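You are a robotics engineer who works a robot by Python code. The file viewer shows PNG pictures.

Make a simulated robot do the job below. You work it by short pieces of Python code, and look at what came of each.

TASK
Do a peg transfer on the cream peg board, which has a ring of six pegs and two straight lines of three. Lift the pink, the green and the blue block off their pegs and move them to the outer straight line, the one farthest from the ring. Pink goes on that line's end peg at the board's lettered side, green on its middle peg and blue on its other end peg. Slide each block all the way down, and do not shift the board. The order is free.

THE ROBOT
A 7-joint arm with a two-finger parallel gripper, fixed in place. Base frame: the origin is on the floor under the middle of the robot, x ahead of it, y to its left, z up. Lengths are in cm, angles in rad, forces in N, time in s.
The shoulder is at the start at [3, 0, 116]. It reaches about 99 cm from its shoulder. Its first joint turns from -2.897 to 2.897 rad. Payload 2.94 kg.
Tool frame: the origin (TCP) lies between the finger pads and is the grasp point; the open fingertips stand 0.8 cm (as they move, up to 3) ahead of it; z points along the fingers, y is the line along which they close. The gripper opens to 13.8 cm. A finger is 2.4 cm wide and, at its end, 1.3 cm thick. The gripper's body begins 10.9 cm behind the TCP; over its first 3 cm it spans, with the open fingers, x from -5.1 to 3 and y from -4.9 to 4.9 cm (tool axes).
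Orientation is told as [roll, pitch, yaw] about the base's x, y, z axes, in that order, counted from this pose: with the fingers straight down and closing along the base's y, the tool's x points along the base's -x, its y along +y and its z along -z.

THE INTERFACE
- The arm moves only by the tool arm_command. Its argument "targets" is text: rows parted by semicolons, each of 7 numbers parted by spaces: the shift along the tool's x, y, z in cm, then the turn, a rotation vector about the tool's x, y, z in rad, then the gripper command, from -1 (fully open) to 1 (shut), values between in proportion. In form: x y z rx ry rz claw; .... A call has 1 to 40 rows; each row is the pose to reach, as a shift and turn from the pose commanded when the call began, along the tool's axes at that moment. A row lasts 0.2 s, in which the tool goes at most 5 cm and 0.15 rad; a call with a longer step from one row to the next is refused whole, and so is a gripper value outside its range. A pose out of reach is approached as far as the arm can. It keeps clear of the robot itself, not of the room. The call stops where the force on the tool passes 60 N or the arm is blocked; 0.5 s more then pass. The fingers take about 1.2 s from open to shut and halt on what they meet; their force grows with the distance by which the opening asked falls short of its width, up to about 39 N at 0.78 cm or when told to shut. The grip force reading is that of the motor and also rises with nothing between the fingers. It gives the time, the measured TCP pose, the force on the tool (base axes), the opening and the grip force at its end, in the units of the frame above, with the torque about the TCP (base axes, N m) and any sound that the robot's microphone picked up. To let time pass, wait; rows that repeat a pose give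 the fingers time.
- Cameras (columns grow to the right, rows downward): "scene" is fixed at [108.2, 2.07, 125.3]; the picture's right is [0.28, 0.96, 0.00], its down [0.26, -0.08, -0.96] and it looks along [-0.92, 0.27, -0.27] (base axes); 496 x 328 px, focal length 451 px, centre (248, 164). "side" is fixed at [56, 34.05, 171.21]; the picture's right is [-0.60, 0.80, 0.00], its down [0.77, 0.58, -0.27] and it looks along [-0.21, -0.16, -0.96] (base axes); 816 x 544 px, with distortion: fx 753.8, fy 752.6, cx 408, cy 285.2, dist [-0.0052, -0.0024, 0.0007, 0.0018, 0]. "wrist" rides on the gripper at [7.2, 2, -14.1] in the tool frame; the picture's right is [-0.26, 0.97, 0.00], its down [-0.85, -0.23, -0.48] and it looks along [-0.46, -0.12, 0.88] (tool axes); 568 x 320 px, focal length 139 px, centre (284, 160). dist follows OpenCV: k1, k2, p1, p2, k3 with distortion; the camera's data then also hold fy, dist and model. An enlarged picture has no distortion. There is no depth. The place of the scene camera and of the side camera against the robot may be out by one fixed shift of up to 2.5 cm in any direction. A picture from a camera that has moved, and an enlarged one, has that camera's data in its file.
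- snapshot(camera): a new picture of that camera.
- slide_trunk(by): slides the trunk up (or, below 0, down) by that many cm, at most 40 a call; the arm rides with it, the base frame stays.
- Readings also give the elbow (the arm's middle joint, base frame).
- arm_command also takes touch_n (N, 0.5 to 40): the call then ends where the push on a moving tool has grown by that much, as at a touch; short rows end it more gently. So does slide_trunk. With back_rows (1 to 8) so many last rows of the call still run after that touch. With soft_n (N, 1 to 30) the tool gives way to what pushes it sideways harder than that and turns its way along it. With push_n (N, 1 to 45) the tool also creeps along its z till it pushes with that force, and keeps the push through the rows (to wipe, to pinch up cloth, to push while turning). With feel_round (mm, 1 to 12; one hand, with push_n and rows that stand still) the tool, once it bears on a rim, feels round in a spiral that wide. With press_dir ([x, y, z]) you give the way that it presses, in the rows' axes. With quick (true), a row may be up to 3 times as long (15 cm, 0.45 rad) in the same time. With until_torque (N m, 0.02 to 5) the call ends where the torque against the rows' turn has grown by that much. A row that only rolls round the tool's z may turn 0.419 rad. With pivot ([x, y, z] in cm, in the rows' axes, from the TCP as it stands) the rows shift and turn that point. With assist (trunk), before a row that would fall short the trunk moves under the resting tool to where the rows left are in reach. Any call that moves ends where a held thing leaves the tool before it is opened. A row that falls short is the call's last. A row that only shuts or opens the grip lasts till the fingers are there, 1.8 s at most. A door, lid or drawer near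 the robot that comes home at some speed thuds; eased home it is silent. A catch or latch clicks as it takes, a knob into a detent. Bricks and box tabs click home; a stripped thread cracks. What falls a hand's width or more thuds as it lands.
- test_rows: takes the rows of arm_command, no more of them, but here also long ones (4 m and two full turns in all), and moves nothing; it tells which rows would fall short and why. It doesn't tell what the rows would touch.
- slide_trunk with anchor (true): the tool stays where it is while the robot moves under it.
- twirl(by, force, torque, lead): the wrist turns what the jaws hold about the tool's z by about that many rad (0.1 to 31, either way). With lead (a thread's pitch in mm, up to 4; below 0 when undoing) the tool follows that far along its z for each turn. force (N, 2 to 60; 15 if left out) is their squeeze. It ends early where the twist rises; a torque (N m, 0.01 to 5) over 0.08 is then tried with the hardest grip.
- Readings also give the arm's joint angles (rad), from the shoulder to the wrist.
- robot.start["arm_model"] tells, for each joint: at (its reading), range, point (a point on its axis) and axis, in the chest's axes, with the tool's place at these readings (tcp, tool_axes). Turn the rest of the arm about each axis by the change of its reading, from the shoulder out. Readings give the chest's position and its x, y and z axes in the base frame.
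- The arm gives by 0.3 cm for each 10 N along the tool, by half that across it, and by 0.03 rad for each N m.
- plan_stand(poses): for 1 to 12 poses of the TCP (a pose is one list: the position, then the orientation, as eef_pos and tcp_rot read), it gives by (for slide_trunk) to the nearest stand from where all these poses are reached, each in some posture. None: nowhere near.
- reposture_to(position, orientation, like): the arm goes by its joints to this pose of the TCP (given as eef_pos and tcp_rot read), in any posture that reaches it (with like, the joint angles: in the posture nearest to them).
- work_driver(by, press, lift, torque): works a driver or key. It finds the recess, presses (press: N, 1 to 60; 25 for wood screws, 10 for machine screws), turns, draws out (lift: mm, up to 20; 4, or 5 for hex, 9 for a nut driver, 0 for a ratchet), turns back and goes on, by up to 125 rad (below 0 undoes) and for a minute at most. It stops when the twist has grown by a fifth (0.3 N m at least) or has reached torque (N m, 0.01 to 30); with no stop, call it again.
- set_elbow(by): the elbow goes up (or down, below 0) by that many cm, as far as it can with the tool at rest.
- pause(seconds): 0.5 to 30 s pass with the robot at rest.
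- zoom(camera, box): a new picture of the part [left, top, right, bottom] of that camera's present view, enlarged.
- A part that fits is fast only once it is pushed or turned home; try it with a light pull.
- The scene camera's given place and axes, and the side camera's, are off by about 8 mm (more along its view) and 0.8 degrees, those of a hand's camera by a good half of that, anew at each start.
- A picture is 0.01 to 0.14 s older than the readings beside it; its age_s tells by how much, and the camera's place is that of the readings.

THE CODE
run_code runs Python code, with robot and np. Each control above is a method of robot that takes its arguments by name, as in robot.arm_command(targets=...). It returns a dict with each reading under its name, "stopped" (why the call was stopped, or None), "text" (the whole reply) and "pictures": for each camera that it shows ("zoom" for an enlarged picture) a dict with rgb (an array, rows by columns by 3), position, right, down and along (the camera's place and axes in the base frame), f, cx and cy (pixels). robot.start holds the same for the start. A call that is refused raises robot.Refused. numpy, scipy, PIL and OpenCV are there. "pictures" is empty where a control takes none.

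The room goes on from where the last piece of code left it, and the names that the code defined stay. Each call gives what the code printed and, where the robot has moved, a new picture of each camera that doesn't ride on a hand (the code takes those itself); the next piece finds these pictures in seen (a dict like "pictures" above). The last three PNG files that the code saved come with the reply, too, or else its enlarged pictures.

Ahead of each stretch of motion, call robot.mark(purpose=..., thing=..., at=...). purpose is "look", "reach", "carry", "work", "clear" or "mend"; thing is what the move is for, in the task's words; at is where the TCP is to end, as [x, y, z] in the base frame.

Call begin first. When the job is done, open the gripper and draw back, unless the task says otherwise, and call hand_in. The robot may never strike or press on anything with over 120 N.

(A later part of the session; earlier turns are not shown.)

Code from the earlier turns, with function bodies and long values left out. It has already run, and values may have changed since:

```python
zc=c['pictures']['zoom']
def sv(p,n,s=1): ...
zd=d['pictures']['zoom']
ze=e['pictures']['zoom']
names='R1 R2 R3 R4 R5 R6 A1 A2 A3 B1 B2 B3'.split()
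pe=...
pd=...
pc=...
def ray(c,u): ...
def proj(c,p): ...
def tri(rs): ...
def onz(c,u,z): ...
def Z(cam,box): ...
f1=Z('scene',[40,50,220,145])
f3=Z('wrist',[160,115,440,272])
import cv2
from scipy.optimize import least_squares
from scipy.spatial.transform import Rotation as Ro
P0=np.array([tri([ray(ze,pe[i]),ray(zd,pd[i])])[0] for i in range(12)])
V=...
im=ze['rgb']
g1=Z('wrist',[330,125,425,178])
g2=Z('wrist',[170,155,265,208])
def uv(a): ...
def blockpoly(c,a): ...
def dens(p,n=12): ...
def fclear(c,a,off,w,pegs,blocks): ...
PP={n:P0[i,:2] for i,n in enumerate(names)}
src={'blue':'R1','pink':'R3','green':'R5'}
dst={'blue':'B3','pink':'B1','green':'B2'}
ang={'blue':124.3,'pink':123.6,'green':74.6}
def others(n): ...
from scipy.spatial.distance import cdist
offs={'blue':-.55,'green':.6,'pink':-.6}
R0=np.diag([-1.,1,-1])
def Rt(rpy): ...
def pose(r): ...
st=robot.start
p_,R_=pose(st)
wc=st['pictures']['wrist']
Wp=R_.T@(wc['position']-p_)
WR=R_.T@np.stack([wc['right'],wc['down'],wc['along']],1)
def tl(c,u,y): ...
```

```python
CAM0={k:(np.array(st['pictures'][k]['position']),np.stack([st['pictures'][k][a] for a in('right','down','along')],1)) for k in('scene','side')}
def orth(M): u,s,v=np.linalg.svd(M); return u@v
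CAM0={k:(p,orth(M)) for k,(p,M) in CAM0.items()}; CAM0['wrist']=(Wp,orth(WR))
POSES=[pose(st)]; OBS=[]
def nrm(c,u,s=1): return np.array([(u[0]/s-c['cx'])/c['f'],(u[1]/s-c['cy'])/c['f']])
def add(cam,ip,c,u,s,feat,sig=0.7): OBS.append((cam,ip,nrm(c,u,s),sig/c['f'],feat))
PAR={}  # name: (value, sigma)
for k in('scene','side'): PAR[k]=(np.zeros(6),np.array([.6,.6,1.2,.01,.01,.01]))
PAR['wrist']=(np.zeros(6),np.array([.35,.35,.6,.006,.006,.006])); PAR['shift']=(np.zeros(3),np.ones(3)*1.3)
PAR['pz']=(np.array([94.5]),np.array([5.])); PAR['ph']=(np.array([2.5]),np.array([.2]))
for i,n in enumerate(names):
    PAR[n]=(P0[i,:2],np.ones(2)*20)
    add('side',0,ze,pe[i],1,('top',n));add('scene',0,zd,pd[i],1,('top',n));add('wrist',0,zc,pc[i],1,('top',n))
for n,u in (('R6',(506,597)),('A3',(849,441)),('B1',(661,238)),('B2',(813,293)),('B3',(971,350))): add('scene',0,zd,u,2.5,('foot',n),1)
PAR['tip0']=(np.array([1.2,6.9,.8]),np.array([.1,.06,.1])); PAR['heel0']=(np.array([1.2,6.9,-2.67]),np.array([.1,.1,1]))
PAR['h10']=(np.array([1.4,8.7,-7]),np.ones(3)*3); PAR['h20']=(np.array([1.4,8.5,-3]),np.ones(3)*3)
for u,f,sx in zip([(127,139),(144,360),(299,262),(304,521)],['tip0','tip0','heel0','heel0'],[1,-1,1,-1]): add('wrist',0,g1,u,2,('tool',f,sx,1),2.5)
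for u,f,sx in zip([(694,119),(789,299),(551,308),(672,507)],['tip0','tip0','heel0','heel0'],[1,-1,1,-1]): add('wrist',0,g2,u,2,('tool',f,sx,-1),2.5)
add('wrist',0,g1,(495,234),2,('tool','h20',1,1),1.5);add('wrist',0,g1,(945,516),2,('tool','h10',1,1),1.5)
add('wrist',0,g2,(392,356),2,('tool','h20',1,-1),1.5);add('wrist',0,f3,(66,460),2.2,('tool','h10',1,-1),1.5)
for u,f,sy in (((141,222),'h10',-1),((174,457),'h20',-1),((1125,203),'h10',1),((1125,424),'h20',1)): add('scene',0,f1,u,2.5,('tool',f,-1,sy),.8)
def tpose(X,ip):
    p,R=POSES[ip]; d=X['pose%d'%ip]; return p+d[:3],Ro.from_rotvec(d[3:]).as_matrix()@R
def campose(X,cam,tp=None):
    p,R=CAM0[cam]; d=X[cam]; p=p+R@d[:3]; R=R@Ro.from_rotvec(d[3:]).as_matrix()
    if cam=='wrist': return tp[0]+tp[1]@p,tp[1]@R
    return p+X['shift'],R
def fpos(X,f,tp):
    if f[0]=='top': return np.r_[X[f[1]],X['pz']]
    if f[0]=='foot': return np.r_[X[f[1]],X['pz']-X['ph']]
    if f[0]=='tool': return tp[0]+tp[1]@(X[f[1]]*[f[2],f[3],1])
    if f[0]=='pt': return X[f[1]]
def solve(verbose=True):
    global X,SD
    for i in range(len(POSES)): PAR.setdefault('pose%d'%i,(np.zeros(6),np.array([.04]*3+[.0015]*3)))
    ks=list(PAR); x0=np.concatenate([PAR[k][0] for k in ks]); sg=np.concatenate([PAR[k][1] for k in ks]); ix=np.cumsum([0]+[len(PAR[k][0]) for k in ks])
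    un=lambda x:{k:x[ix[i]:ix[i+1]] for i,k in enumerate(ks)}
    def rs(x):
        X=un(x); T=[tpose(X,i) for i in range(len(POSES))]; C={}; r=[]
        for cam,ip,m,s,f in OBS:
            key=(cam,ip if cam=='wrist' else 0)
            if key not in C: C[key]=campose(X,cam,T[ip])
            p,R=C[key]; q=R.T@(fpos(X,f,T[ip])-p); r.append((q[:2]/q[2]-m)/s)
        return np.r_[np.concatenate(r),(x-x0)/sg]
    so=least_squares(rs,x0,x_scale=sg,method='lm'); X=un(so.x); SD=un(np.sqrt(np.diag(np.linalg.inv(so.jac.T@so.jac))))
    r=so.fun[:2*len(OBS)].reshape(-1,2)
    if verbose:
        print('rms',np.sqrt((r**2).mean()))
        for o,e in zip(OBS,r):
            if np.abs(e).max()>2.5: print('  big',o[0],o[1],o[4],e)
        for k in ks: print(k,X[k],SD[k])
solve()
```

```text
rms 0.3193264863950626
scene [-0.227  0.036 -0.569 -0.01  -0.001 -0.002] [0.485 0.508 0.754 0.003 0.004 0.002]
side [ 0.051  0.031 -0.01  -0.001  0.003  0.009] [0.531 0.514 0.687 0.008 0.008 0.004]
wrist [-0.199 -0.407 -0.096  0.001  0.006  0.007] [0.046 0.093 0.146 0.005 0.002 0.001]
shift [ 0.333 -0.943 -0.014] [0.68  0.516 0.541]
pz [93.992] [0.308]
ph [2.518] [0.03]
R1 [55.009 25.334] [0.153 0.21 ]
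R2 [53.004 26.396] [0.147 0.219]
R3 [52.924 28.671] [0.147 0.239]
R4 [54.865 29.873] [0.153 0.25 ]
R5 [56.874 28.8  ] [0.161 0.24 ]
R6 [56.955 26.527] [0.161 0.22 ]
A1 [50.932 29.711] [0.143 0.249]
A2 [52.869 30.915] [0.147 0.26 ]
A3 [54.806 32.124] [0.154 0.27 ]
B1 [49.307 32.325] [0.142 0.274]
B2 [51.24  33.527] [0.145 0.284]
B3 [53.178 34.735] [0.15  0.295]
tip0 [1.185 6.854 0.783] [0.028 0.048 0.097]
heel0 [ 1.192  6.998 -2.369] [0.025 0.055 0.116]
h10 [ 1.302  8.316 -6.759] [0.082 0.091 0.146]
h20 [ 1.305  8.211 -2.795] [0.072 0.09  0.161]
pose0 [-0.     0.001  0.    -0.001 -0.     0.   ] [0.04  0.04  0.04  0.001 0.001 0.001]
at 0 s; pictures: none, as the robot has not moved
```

```python
CMD=[np.array([51.04,3.17,114.66]),Rt([0,0,0])]; Wd=[13.8]; last=st
def claw(w): return float(np.clip(1-2*w/13.8,-1,1))
def Ry(d): return Rt([0,0,np.radians(d)])
def ease(n): 
    t=np.arange(1,n+1)/n; return t*t*(3-2*t)
def rows(path):
    out=[]
    for p,R,w in path:
        d=CMD[1].T@(p-CMD[0]); rv=Ro.from_matrix(CMD[1].T@R).as_rotvec()
        out.append(' '.join('%.4f'%x for x in [*d,*rv,claw(w)]))
    return '; '.join(out)
def line(p,R,n,w=None,p0=None,Rs=None):
    p0=CMD[0] if p0 is None else p0; Rs=CMD[1] if Rs is None else Rs; w=Wd[0] if w is None else w
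    rv=Ro.from_matrix(Rs.T@R).as_rotvec()
    return [(p0+(np.array(p)-p0)*s,Rs@Ro.from_rotvec(rv*s).as_matrix(),w) for s in ease(n)]
def go(path,**k):
    global last
    last=robot.arm_command(targets=rows(path),**k)
    if last['stopped']: CMD[0],CMD[1]=pose(last)
    else: CMD[0],CMD[1]=path[-1][0].copy(),path[-1][1].copy()
    Wd[0]=path[-1][2]
    print(last['text']); print('cmd',CMD[0],Ro.from_matrix(CMD[1]@R0).as_euler('xyz'))
    return last
def gxy(c,a,off): return np.array(c)+0.27*uv(a)+off*uv(a+90)
tgt=np.r_[gxy(X['R1'],122,-.55),100.0]
path=line(tgt,Ry(32),12,2.4)
print(robot.test_rows(targets=rows(path))['text'])
for pk,yw in (('R1',32),('B3',75),('R5',114),('B2',42),('R3',93),('B1',8)):
    print(pk,robot.test_rows(targets=rows([path[-1],(np.r_[X[pk],95],Ry(yw),2.4)]))['text'])
robot.mark(purpose='reach',thing='blue block',at=[float(tgt[0]),float(tgt[1]),95.2])
go(path)
w=robot.snapshot(camera='wrist')['pictures']['wrist']; sv(w,'a.png',2)
```

```text
every row is in reach
R1 every row is in reach
B3 every row is in reach
R5 every row is in reach
B2 every row is in reach
R3 every row is in reach
B1 every row is in reach
time_s: 2.9
eef_pos: [55.2, 26.05, 99.92]
tcp_rot: [0.002, -0.002, 0.555]
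force: [-0.9, -0.5, -0.5]
moment: [0.02, -0.02, 0.03]
width: 2.36
grasp_force: 0.1
joint angles: [-0.45, 0.707, 0.016, 1.37, -0.009, 1.063, -0.089]
elbow: [26.44, 11.33, 141.33]
joints allow a turn about the tool's z of: [3.665, -3.491]
trunk travel left (down, up): [-38.0, 7.4]
chest position: [0.01, -0.07, 115.91]
chest axes: [[1.0, 0.0, 0.0001], [0.0, 1.0, 0.0], [-0.0001, 0.0, 1.0]]
cmd [ 55.332  25.855 100.   ] [0.    0.    0.559]
at 3 s; pictures: scene, side, a.png
```

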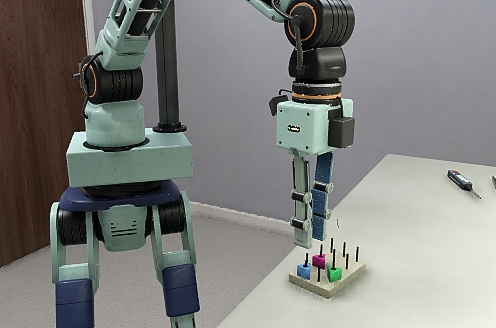

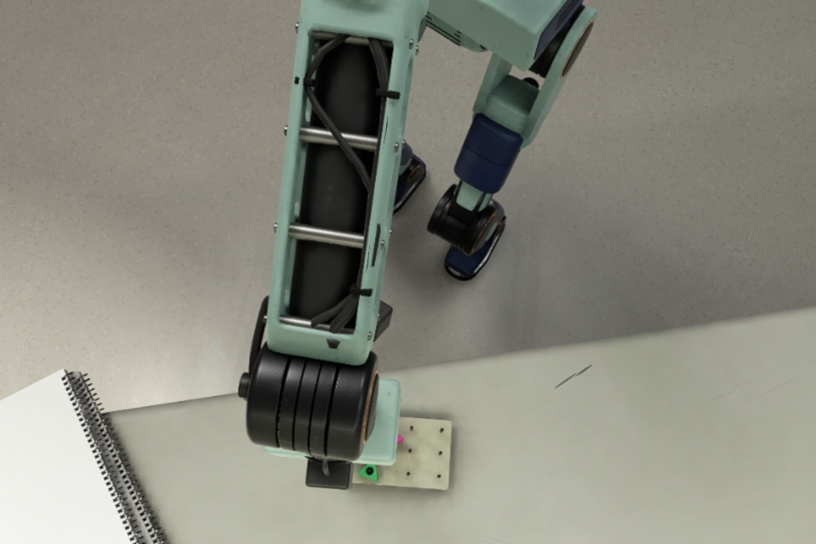

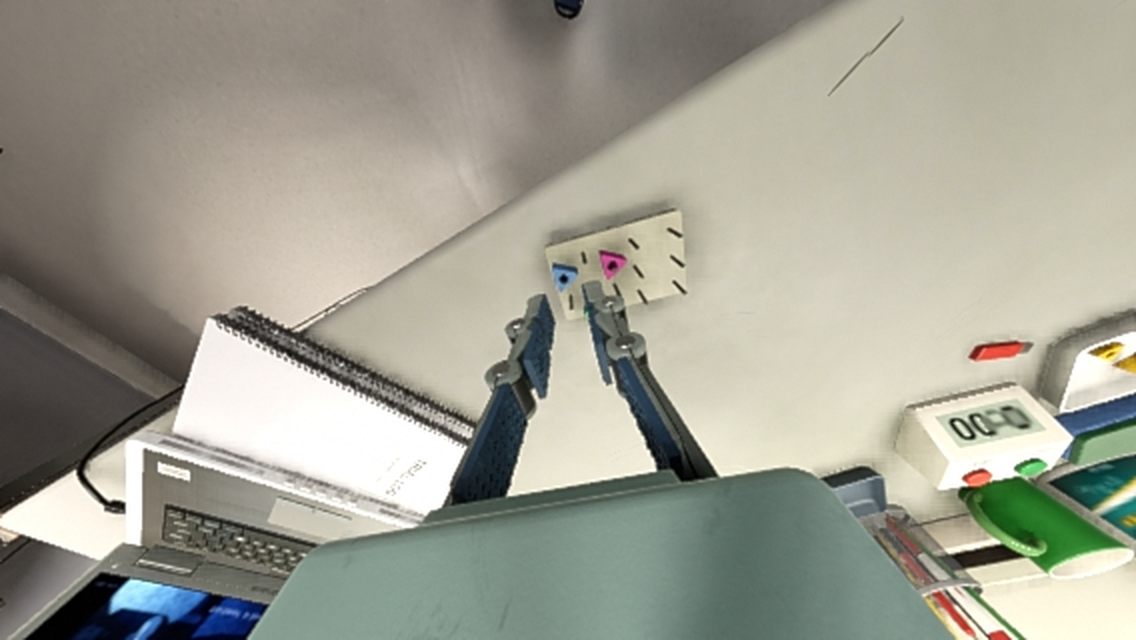

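```python
POSES.append(pose(last))
h1=Z('wrist',[255,102,350,155]); sv(h1,'a.png',2.5)
h2=Z('wrist',[235,138,335,195]); sv(h2,'b.png',2.5)
h3=Z('scene',[260,180,372,254]); sv(h3,'c.png',2.5)
p,R=pose(last); print(R.T@(h1['position']-p), R.T@np.stack([h1['right'],h1['down'],h1['along']],1))
```

```text
[  7.252   1.988 -14.091] [[-0.261 -0.849 -0.459]
 [ 0.965 -0.23  -0.123]
 [-0.001 -0.476  0.88 ]]
at 3 s; pictures: a.png, b.png, c.png
```

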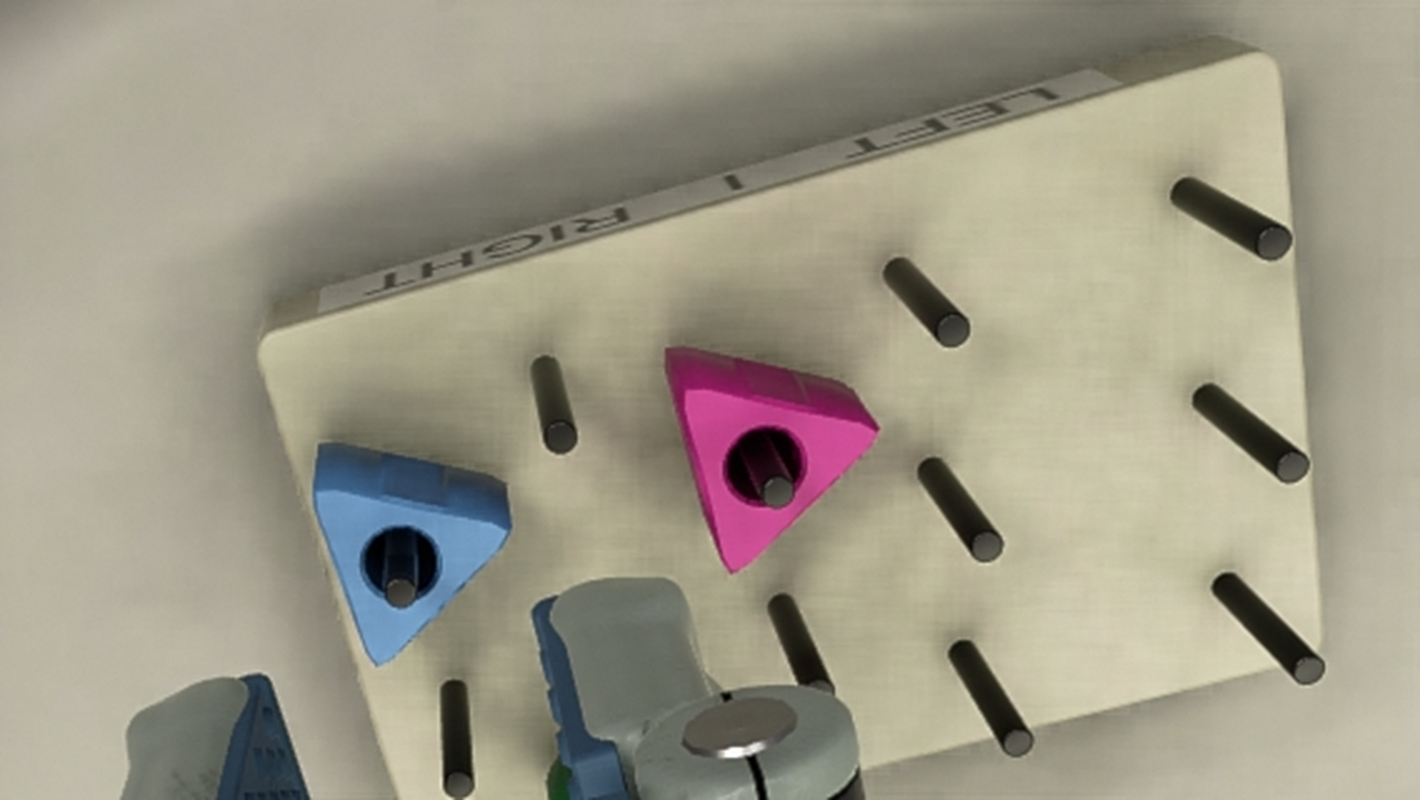

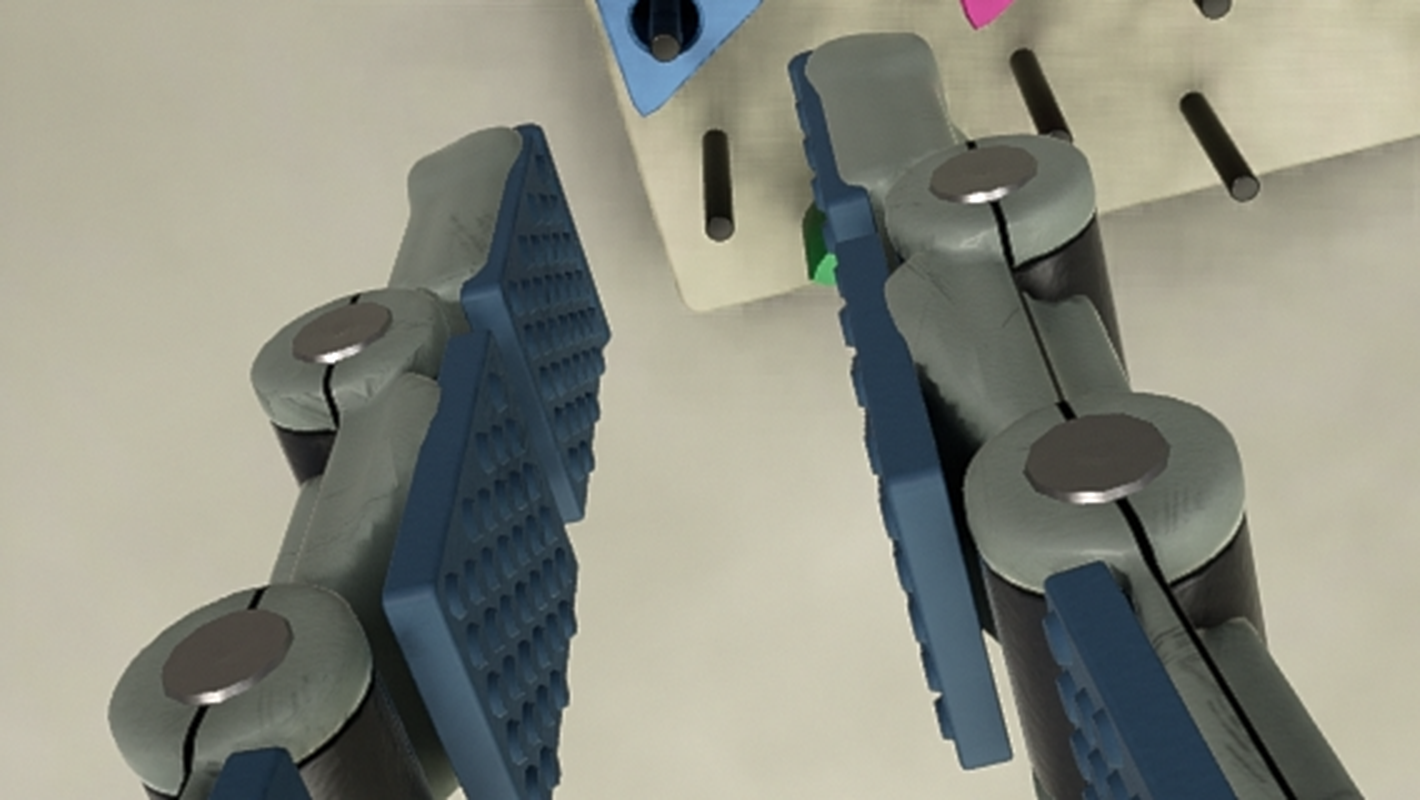

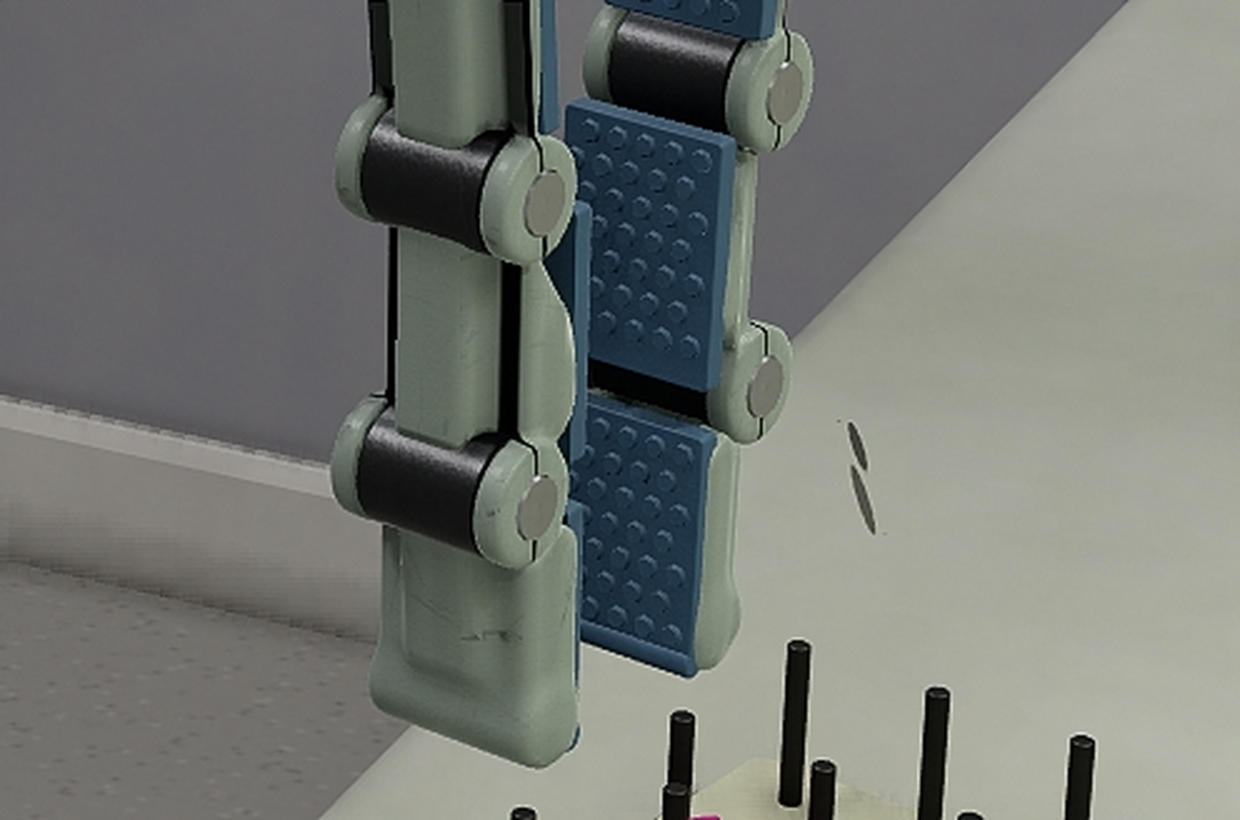

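```python
def fpos(X,f,tp):
    if f[0]=='top': return np.r_[X[f[1]],X['pz']]
    if f[0]=='foot': return np.r_[X[f[1]],X['pz']-X['ph']]
    if f[0]=='tool':
        q=X[f[1]].copy()
        if len(f)>4: q=q+np.r_[0,X[f[4]]]
        return tp[0]+tp[1]@(q*[f[2],f[3],1])
    if f[0]=='pt': return X[f[1]]
for n,u in dict(R1=(400,593),R2=(561,437),R3=(778,491),R6=(458,784),A1=(953,330),A2=(987,546),A3=(1017,742),B1=(1274,243),B2=(1292,466),B3=(1308,669)).items(): add('wrist',1,h1,u,2.5,('top',n),.5)
PAR['o1']=(np.array([-5.7,2.1]),np.array([.2,.5]))
for u,f,sy in (((342,331),'h20',-1),((227,655),'h10',-1),((983,172),'h20',1),((1097,456),'h10',1)): add('wrist',1,h2,u,2.5,('tool',f,1,sy,'o1'),1.)
for u,f,sy in (((539,508),'h20',-1),((545,204),'h10',-1),((767,386),'h20',1),((786,93),'h10',1)): add('scene',1,h3,u,2.5,('tool',f,-1,sy,'o1'),.7)
for u,sx,sy in (((540,124),1,-1),((611,337),-1,-1),((787,62),1,1)): add('wrist',1,h2,u,2.5,('tool','tip0',sx,sy,'o1'),1.5)
add('scene',1,h3,(690,679),2.5,('tool','tip0',-1,1,'o1'),1.5)
solve()
print(X['tip0']+np.r_[0,X['o1']])
def camtool(c):
    R=orth(np.stack([c['right'],c['down'],c['along']],1))@CAM0['wrist'][1].T
    return c['position']-R@np.array([7.24,2.02,-14.12]),R
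for c in (wc,h1,h2):
    p,R=camtool(c); print(p,Ro.from_matrix(R@R0).as_euler('xyz'))
```

```text
rms 0.3577850276830378
scene [-0.194  0.129 -1.002 -0.012 -0.003 -0.004] [0.48  0.492 0.669 0.002 0.002 0.001]
side [ 0.172 -0.063 -0.352 -0.001  0.003  0.007] [0.522 0.511 0.563 0.007 0.007 0.003]
wrist [-0.236 -0.365 -0.285  0.004  0.008  0.006] [0.027 0.064 0.1   0.003 0.002 0.001]
shift [ 0.363 -0.691  0.208] [0.638 0.498 0.529]
pz [93.841] [0.113]
ph [2.545] [0.019]
R1 [54.918 25.626] [0.043 0.041]
R2 [52.886 26.699] [0.043 0.042]
R3 [52.798 28.992] [0.044 0.046]
R4 [54.755 30.211] [0.045 0.048]
R5 [56.785 29.134] [0.045 0.047]
R6 [56.869 26.839] [0.044 0.043]
A1 [50.787 30.041] [0.045 0.048]
A2 [52.736 31.262] [0.045 0.05 ]
A3 [54.688 32.484] [0.046 0.052]
B1 [49.141 32.674] [0.047 0.053]
B2 [51.083 33.891] [0.047 0.055]
B3 [53.036 35.113] [0.047 0.057]
tip0 [1.198 6.919 0.79 ] [0.017 0.024 0.097]
heel0 [ 1.203  7.067 -2.412] [0.024 0.033 0.109]
h10 [ 1.304  8.389 -6.858] [0.025 0.025 0.105]
h20 [ 1.326  8.283 -2.864] [0.019 0.024 0.104]
pose0 [-0.022  0.025  0.007 -0.001 -0.     0.001] [0.036 0.038 0.036 0.001 0.001 0.001]
o1 [-5.711  2.106] [0.019 0.026]
pose1 [ 0.021 -0.025 -0.007  0.001  0.    -0.   ] [0.036 0.038 0.036 0.001 0.001 0.001]
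[1.198 1.208 2.896]
[ 51.054   3.23  114.692] [ 0.001 -0.002 -0.002]
[55.217 26.041 99.899] [ 0.004 -0.004  0.553]
[55.217 26.041 99.899] [ 0.004 -0.004  0.553]
at 3 s; pictures: none, as the robot has not moved
```

```python
def gxy(c,a,off): return np.array(c)+0.275*uv(a)+off*uv(a+90)
def meas():
    return pose(last)
def to(p,yaw=None,n=4,w=None,**k):
    pm,Rm=meas(); R=CMD[1] if yaw is None else Ry(yaw)
    return go(line(CMD[0]+np.array(p)-pm,R,n,w),**k)
def cal(c,cam,tp=None):
    p,R=campose(X,cam,tp); d=dict(c); d.update(position=p,right=R[:,0],down=R[:,1],along=R[:,2]); return d
def look(s=2.5):
    global W,S,TP
    W=Z('wrist',[240,118,335,171]); 
    p1,R1=meas(); p2,R2=camtool(W); TP=((p1+p2)/2,orth(R1+R2))
    u=proj(cal(st['pictures']['scene'],'scene'),TP[0]-[0,0,2.5]); S=Z('scene',[u[0]-41,u[1]-27,u[0]+41,u[1]+27])
    W=cal(W,'wrist',TP);S=cal(S,'scene')
    for c,nm in((W,'a.png'),(S,'b.png')):
        im=cv2.resize(c['rgb'],None,fx=s,fy=s,interpolation=cv2.INTER_CUBIC)
        for n in names:
            u=proj(c,np.r_[X[n],X['pz']])*s; cv2.circle(im,(int(u[0]),int(u[1])),2,(255,255,0),-1)
        sv(im,nm)
    print('TP',TP[0],Ro.from_matrix(TP[1]@R0).as_euler('xyz'),'diff',p2-p1)
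tg=np.r_[gxy(X['R1'],122,-.57),97.1]; print(tg)
to(tg,n=4); look()
```

```text
[55.256 26.161 97.1  ]
time_s: 4.0
eef_pos: [55.36, 25.99, 97.2]
tcp_rot: [0.003, -0.003, 0.554]
force: [-0.4, 0.0, 0.3]
moment: [0.0, 0.03, 0.0]
width: 2.36
grasp_force: 0.1
joint angles: [-0.45, 0.747, 0.016, 1.384, -0.009, 1.011, -0.087]
elbow: [27.38, 11.9, 139.85]
joints allow a turn about the tool's z of: [3.665, -3.491]
trunk travel left (down, up): [-38.0, 7.4]
chest position: [0.03, -0.06, 115.91]
chest axes: [[1.0, 0.0, -0.0001], [0.0, 1.0, -0.0001], [0.0001, 0.0001, 1.0]]
cmd [55.388 25.966 97.18 ] [0.    0.    0.559]
TP [55.363 25.997 97.203] [ 0.003 -0.003  0.553] diff [0.007 0.013 0.007]
at 4 s; pictures: scene, side, a.png, b.png
```

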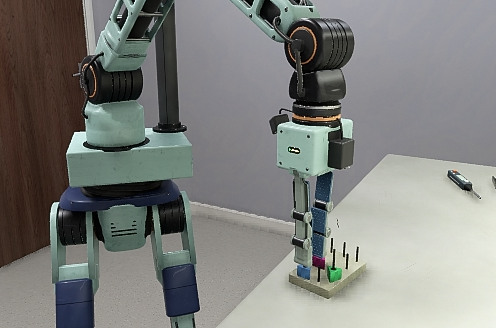

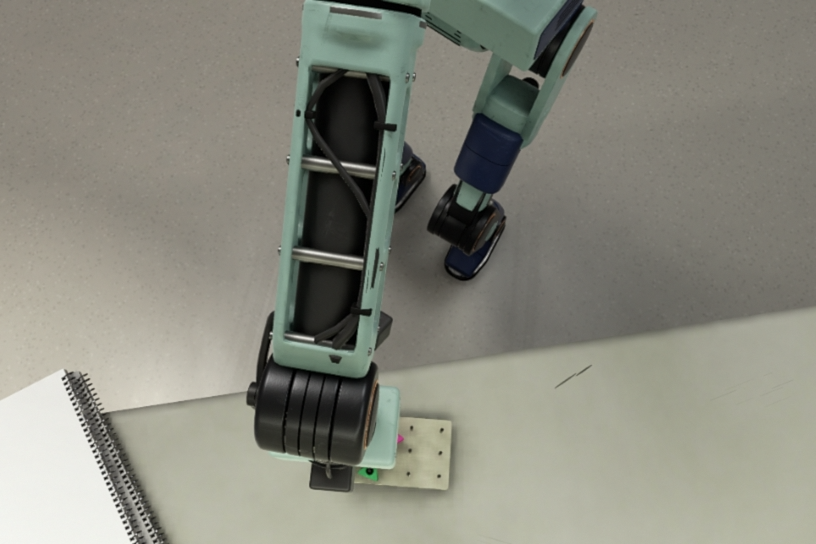

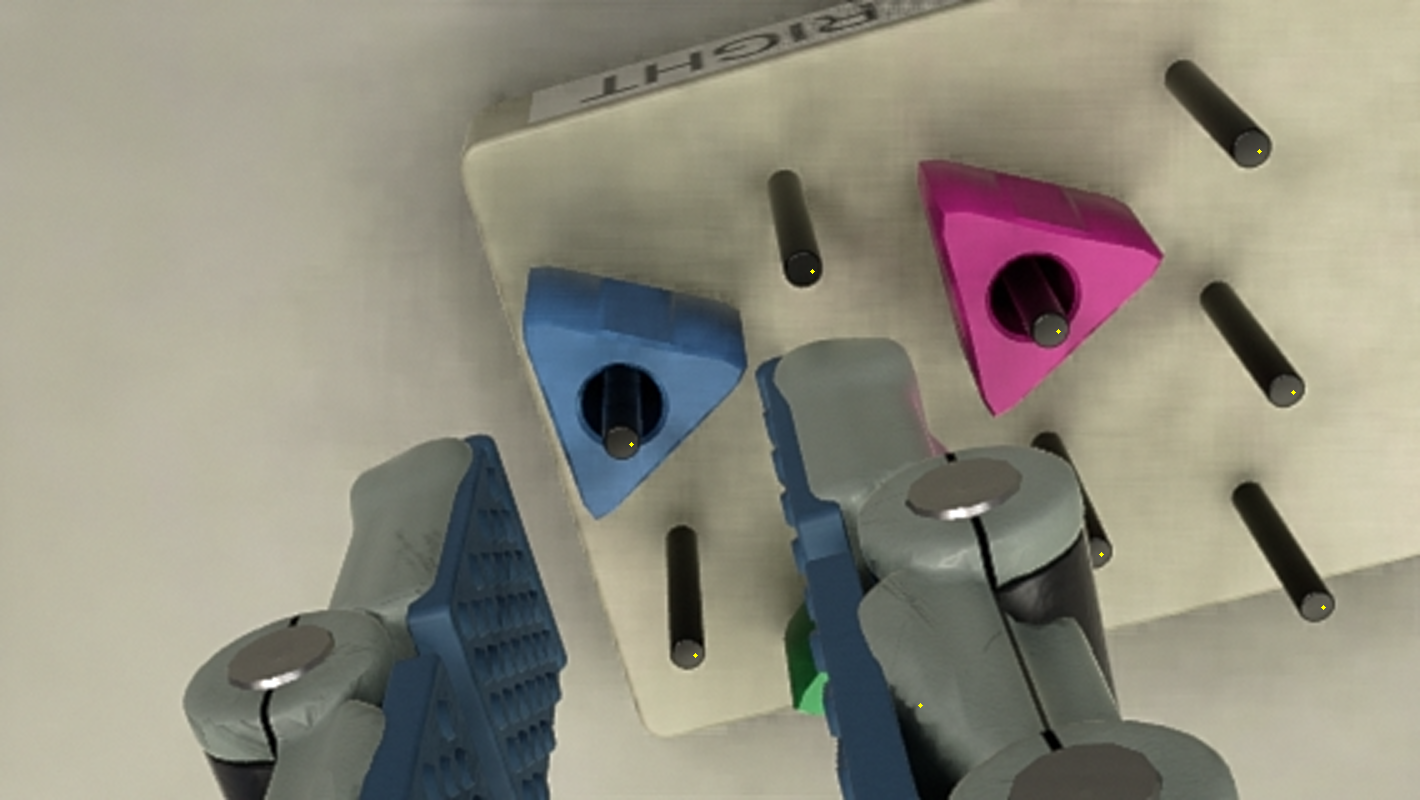

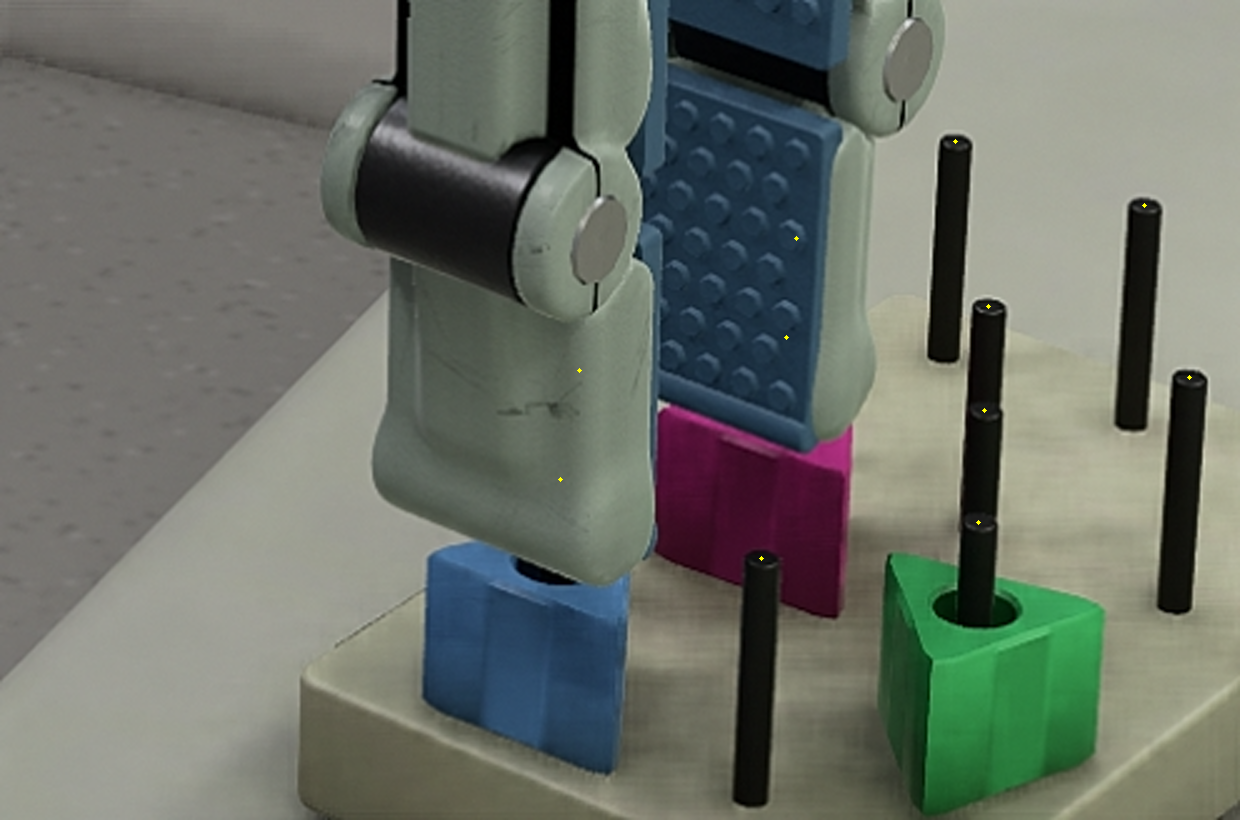

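```python
POSES.append(TP); ip=2
for n,u in dict(R1=(622,443),R2=(803,269),R3=(1050,329),R6=(687,654),A1=(1252,148),A2=(1286,390),A3=(1317,606)).items(): add('wrist',ip,W,u,2.5,('top',n),.5)
for u,f,sy in (((281,656),'h20',-1),((963,487),'h20',1)): add('wrist',ip,W,u,2.5,('tool',f,1,sy,'o1'),1.)
for u,f,sy in (((602,240),'h20',-1),((909,60),'h20',1)): add('scene',ip,S,u,2.5,('tool',f,-1,sy,'o1'),.7)
PAR['pose1']=(np.zeros(6),np.array([.08]*3+[.002]*3))
solve()
tp=tpose(X,2)
for n in ('R1','R2','R6'): print(n,tp[1].T@(np.r_[X[n],X['pz']]-tp[0]))
W=cal(W,'wrist',tp); E=cal(ze,'side'); D=cal(zd,'scene')
for k,(ve,vd,ce,cd) in V.items():
    cc=tri([ray(E,np.array(ce)/1.5),ray(D,np.array(cd)/2.5)])[0]; print(k,cc,cc[:2]-X[src[k]])
zt=cc[2]
cb=onz(W,np.array((622,404))/2.5,zt); print(cb)
for u in ((525,328),(746,368),(597,519),(944,213),(1164,256),(995,415)):
    q=onz(W,np.array(u)/2.5,zt)-(cb if u[0]<900 else onz(W,np.array((1033,297))/2.5,zt)); print(np.linalg.norm(q),np.degrees(np.arctan2(q[1],q[0])))
```

```text
rms 0.3376697469398802
scene [-0.205  0.097 -0.897 -0.012 -0.003 -0.003] [0.479 0.492 0.667 0.002 0.002 0.001]
side [ 0.151 -0.039 -0.233 -0.001  0.002  0.007] [0.521 0.51  0.562 0.007 0.007 0.003]
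wrist [-0.233 -0.368 -0.24   0.003  0.008  0.006] [0.025 0.062 0.098 0.002 0.002 0.001]
shift [ 0.311 -0.737  0.156] [0.636 0.496 0.529]
pz [93.89] [0.11]
ph [2.538] [0.018]
R1 [54.922 25.545] [0.037 0.036]
R2 [52.896 26.613] [0.037 0.037]
R3 [52.807 28.9  ] [0.038 0.04 ]
R4 [54.759 30.117] [0.039 0.042]
R5 [56.783 29.042] [0.039 0.041]
R6 [56.865 26.754] [0.038 0.037]
A1 [50.803 29.95 ] [0.039 0.042]
A2 [52.747 31.165] [0.039 0.044]
A3 [54.692 32.384] [0.039 0.045]
B1 [49.162 32.574] [0.041 0.047]
B2 [51.1   33.787] [0.041 0.049]
B3 [53.047 35.005] [0.041 0.05 ]
tip0 [1.194 6.903 0.789] [0.017 0.024 0.097]
heel0 [ 1.2    7.048 -2.405] [0.024 0.032 0.109]
h10 [ 1.304  8.366 -6.839] [0.023 0.024 0.104]
h20 [ 1.323  8.259 -2.857] [0.014 0.022 0.103]
pose0 [-0.02   0.018  0.001 -0.001 -0.     0.001] [0.036 0.037 0.036 0.001 0.001 0.001]
o1 [-5.697  2.095] [0.018 0.025]
pose1 [ 0.024 -0.107  0.018  0.001  0.    -0.   ] [0.034 0.035 0.034 0.001 0.002 0.001]
pose2 [ 0.014  0.01  -0.006  0.    -0.    -0.   ] [0.033 0.034 0.033 0.001 0.001 0.001]
R1 [ 0.64  -0.165  3.305]
R2 [1.803 1.809 3.308]
R6 [-1.649 -0.156  3.313]
blue [54.925 25.541 93.005] [ 0.003 -0.003]
pink [52.807 28.904 92.98 ] [0.    0.004]
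green [56.784 29.057 92.998] [0.001 0.016]
[54.906 25.536 92.998]
1.178641327684012 -113.85658669119479
1.2246303550064692 123.52792915858544
1.2300839943522932 4.620931385115645
1.1902648894015442 -115.80081794607987
1.2366591301498895 124.86968680468107
1.2047835620105756 3.957134529381771
at 4 s; pictures: none, as the robot has not moved
```

```python
def shift_for(peg,hole_tool,z,tp):
    # base shift that brings tool point hole_tool over the peg, TCP at height z
    h=tp[0]+tp[1]@np.array(hole_tool)
    return np.r_[np.array(peg)-h[:2],z-tp[0][2]]
d=shift_for(X['R1'],[.58,-.275,2.5],95.0,tp); print(d)
go(line(CMD[0]+d,CMD[1],5),touch_n=4)
if not last['stopped']:
    go([(CMD[0],CMD[1],1.5)]*2)
look()
```

```text
[-0.108  0.066 -2.197]
time_s: 5.5
eef_pos: [55.25, 25.99, 94.99]
tcp_rot: [0.003, -0.003, 0.554]
force: [0.5, -0.3, 0.6]
moment: [0.02, -0.03, 0.0]
width: 2.36
grasp_force: 0.2
joint angles: [-0.45, 0.777, 0.017, 1.401, -0.01, 0.963, -0.086]
elbow: [27.74, 12.27, 139.43]
joints allow a turn about the tool's z of: [3.665, -3.491]
trunk travel left (down, up): [-38.0, 7.4]
chest position: [0.02, -0.07, 115.91]
chest axes: [[1.0, 0.0, 0.0], [0.0, 1.0, 0.0], [0.0, 0.0, 1.0]]
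cmd [55.28  26.032 94.983] [0.    0.    0.559]
time_s: 6.3
eef_pos: [55.23, 26.01, 94.97]
tcp_rot: [0.005, -0.001, 0.564]
force: [0.8, 0.4, -0.5]
mean force: [0.14, -0.15, -0.04]
moment: [0.02, 0.0, 0.02]
width: 1.97
grasp_force: 19.3
joint angles: [-0.449, 0.775, 0.019, 1.401, -0.012, 0.963, -0.094]
elbow: [27.74, 12.27, 139.43]
joints allow a turn about the tool's z of: [3.665, -3.491]
trunk travel left (down, up): [-38.0, 7.4]
chest position: [0.02, -0.07, 115.91]
chest axes: [[1.0, 0.0, 0.0], [0.0, 1.0, 0.0], [0.0, 0.0, 1.0]]
cmd [55.28  26.032 94.983] [0.    0.    0.559]
TP [55.288 26.034 94.929] [ 0.005 -0.003  0.562] diff [ 0.115  0.049 -0.081]
at 6 s; pictures: scene, side, a.png, b.png
```

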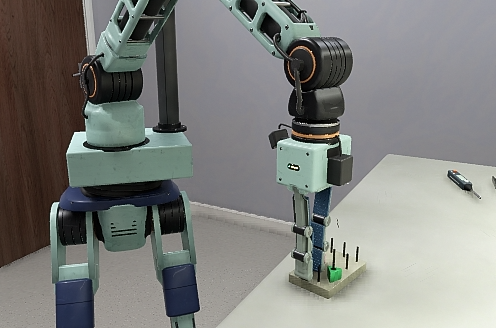

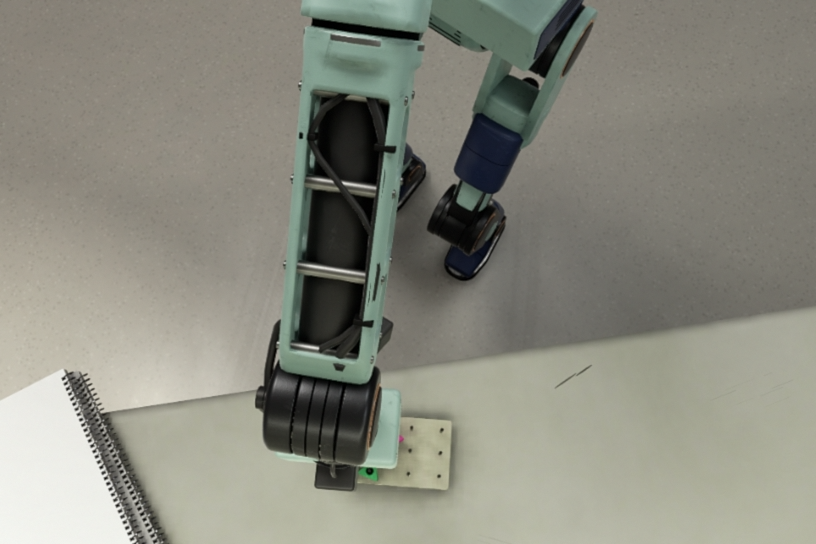

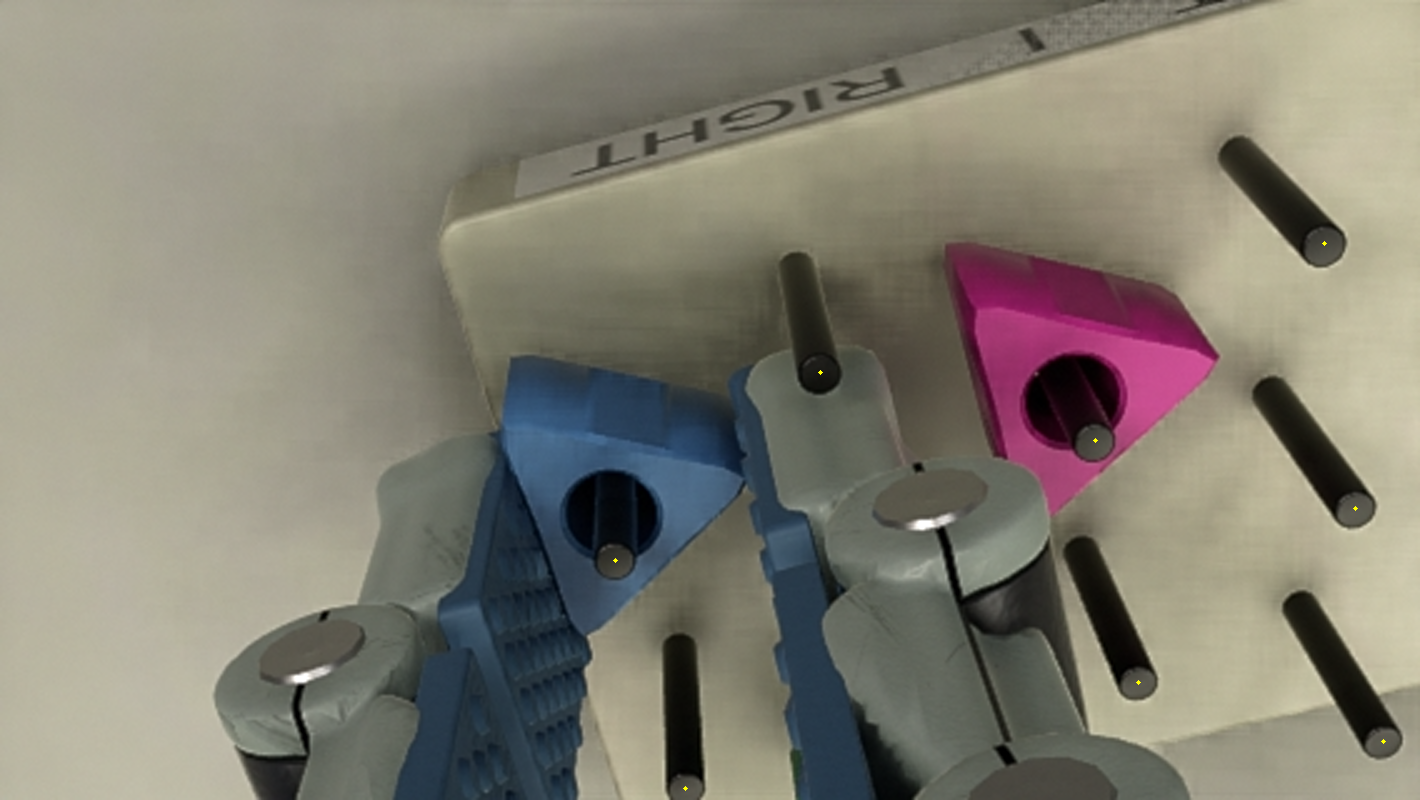

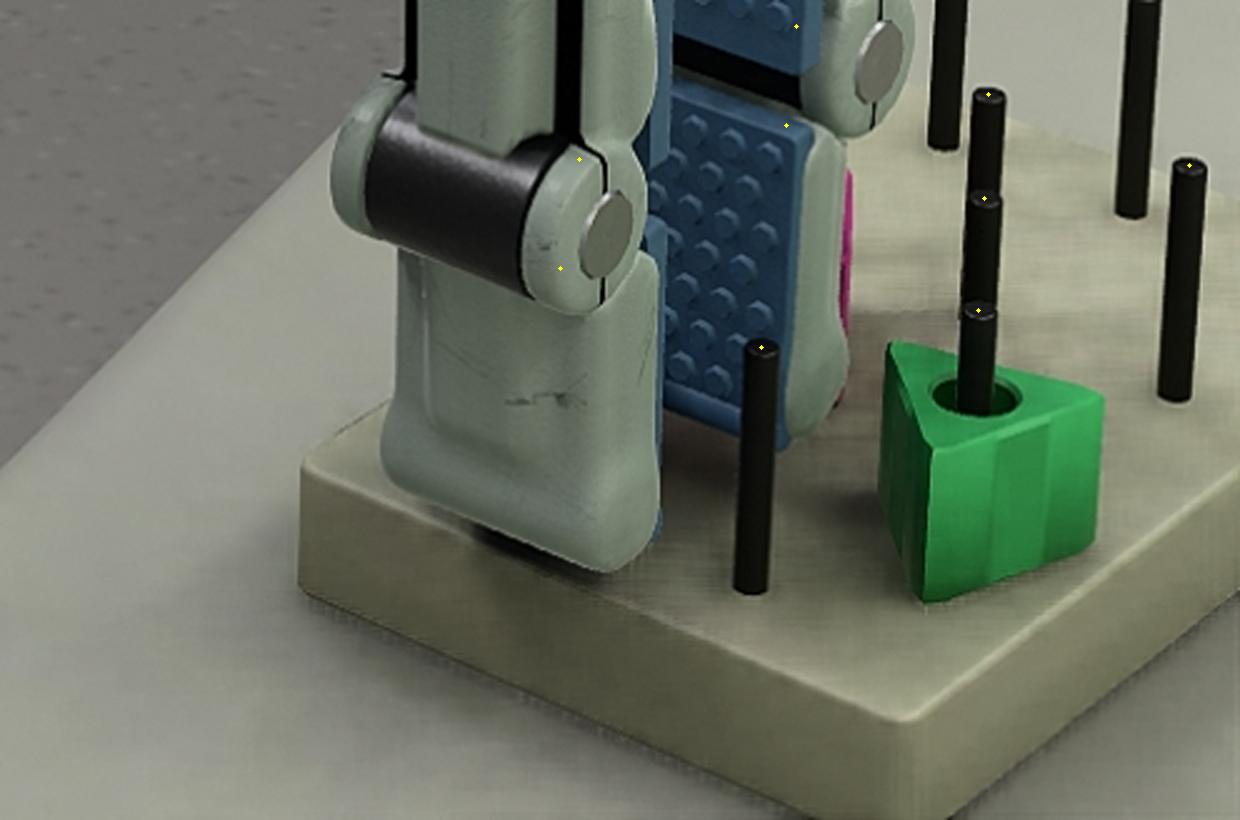

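```python
hb=onz(W,np.array((612,515))/2.5,zt); HT=TP[1].T@(hb-TP[0]); print(hb,HT)
ZG=CMD[0][2]
def carry(peg,yaw,n=9,up=3.0,arc=0.9,end=2.95,corr=(0,0)):
    p0,Rs=CMD[0].copy(),CMD[1].copy(); w=Wd[0]
    path=[(p0+[0,0,up*s],Rs,w) for s in (.1,.35,.68,1.0)]
    h0=p0+Rs@HT+[0,0,up]; R1=Ry(yaw); h1=np.r_[X[peg]+corr,ZG+end-HT[2]]
    rv=Ro.from_matrix(Rs.T@R1).as_rotvec()
    path.append((p0+[0,0,up+.6],Rs,w))
    for i,s in enumerate(ease(n)):
        t=(i+2)/(n+1); R=Rs@Ro.from_rotvec(rv*s).as_matrix()
        h=h0+(h1-h0)*s+[0,0,arc*np.sqrt(max(0,np.sin(np.pi*t)))]
        path.append((h-R@HT,R,w))
    return path
path=carry('B3',75)
robot.mark(purpose='carry',thing='blue block',at=[float(path[-1][0][0]),float(path[-1][0][1]),float(ZG)])
go(path); look()
```

```text
[54.939 25.515 92.998] [ 0.577 -0.263  1.929]
time_s: 9.4
eef_pos: [52.82, 35.63, 97.96]
tcp_rot: [0.002, -0.005, 1.312]
force: [0.1, 0.3, -0.2]
moment: [0.02, 0.04, -0.01]
width: 1.97
grasp_force: 18.7
joint angles: [-0.508, 0.822, 0.194, 1.232, -0.157, 1.1, -0.6]
elbow: [27.68, 14.43, 137.89]
joints allow a turn about the tool's z of: [4.189, -2.793]
trunk travel left (down, up): [-38.0, 7.4]
chest position: [0.03, -0.07, 115.91]
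chest axes: [[1.0, 0.0, -0.0002], [0.0, 1.0, 0.0], [0.0002, 0.0, 1.0]]
cmd [52.943 35.631 97.933] [0.    0.    1.309]
TP [52.876 35.687 97.978] [ 0.002 -0.005  1.31 ] diff [0.111 0.114 0.036]
at 9 s; pictures: scene, side, a.png, b.png
```

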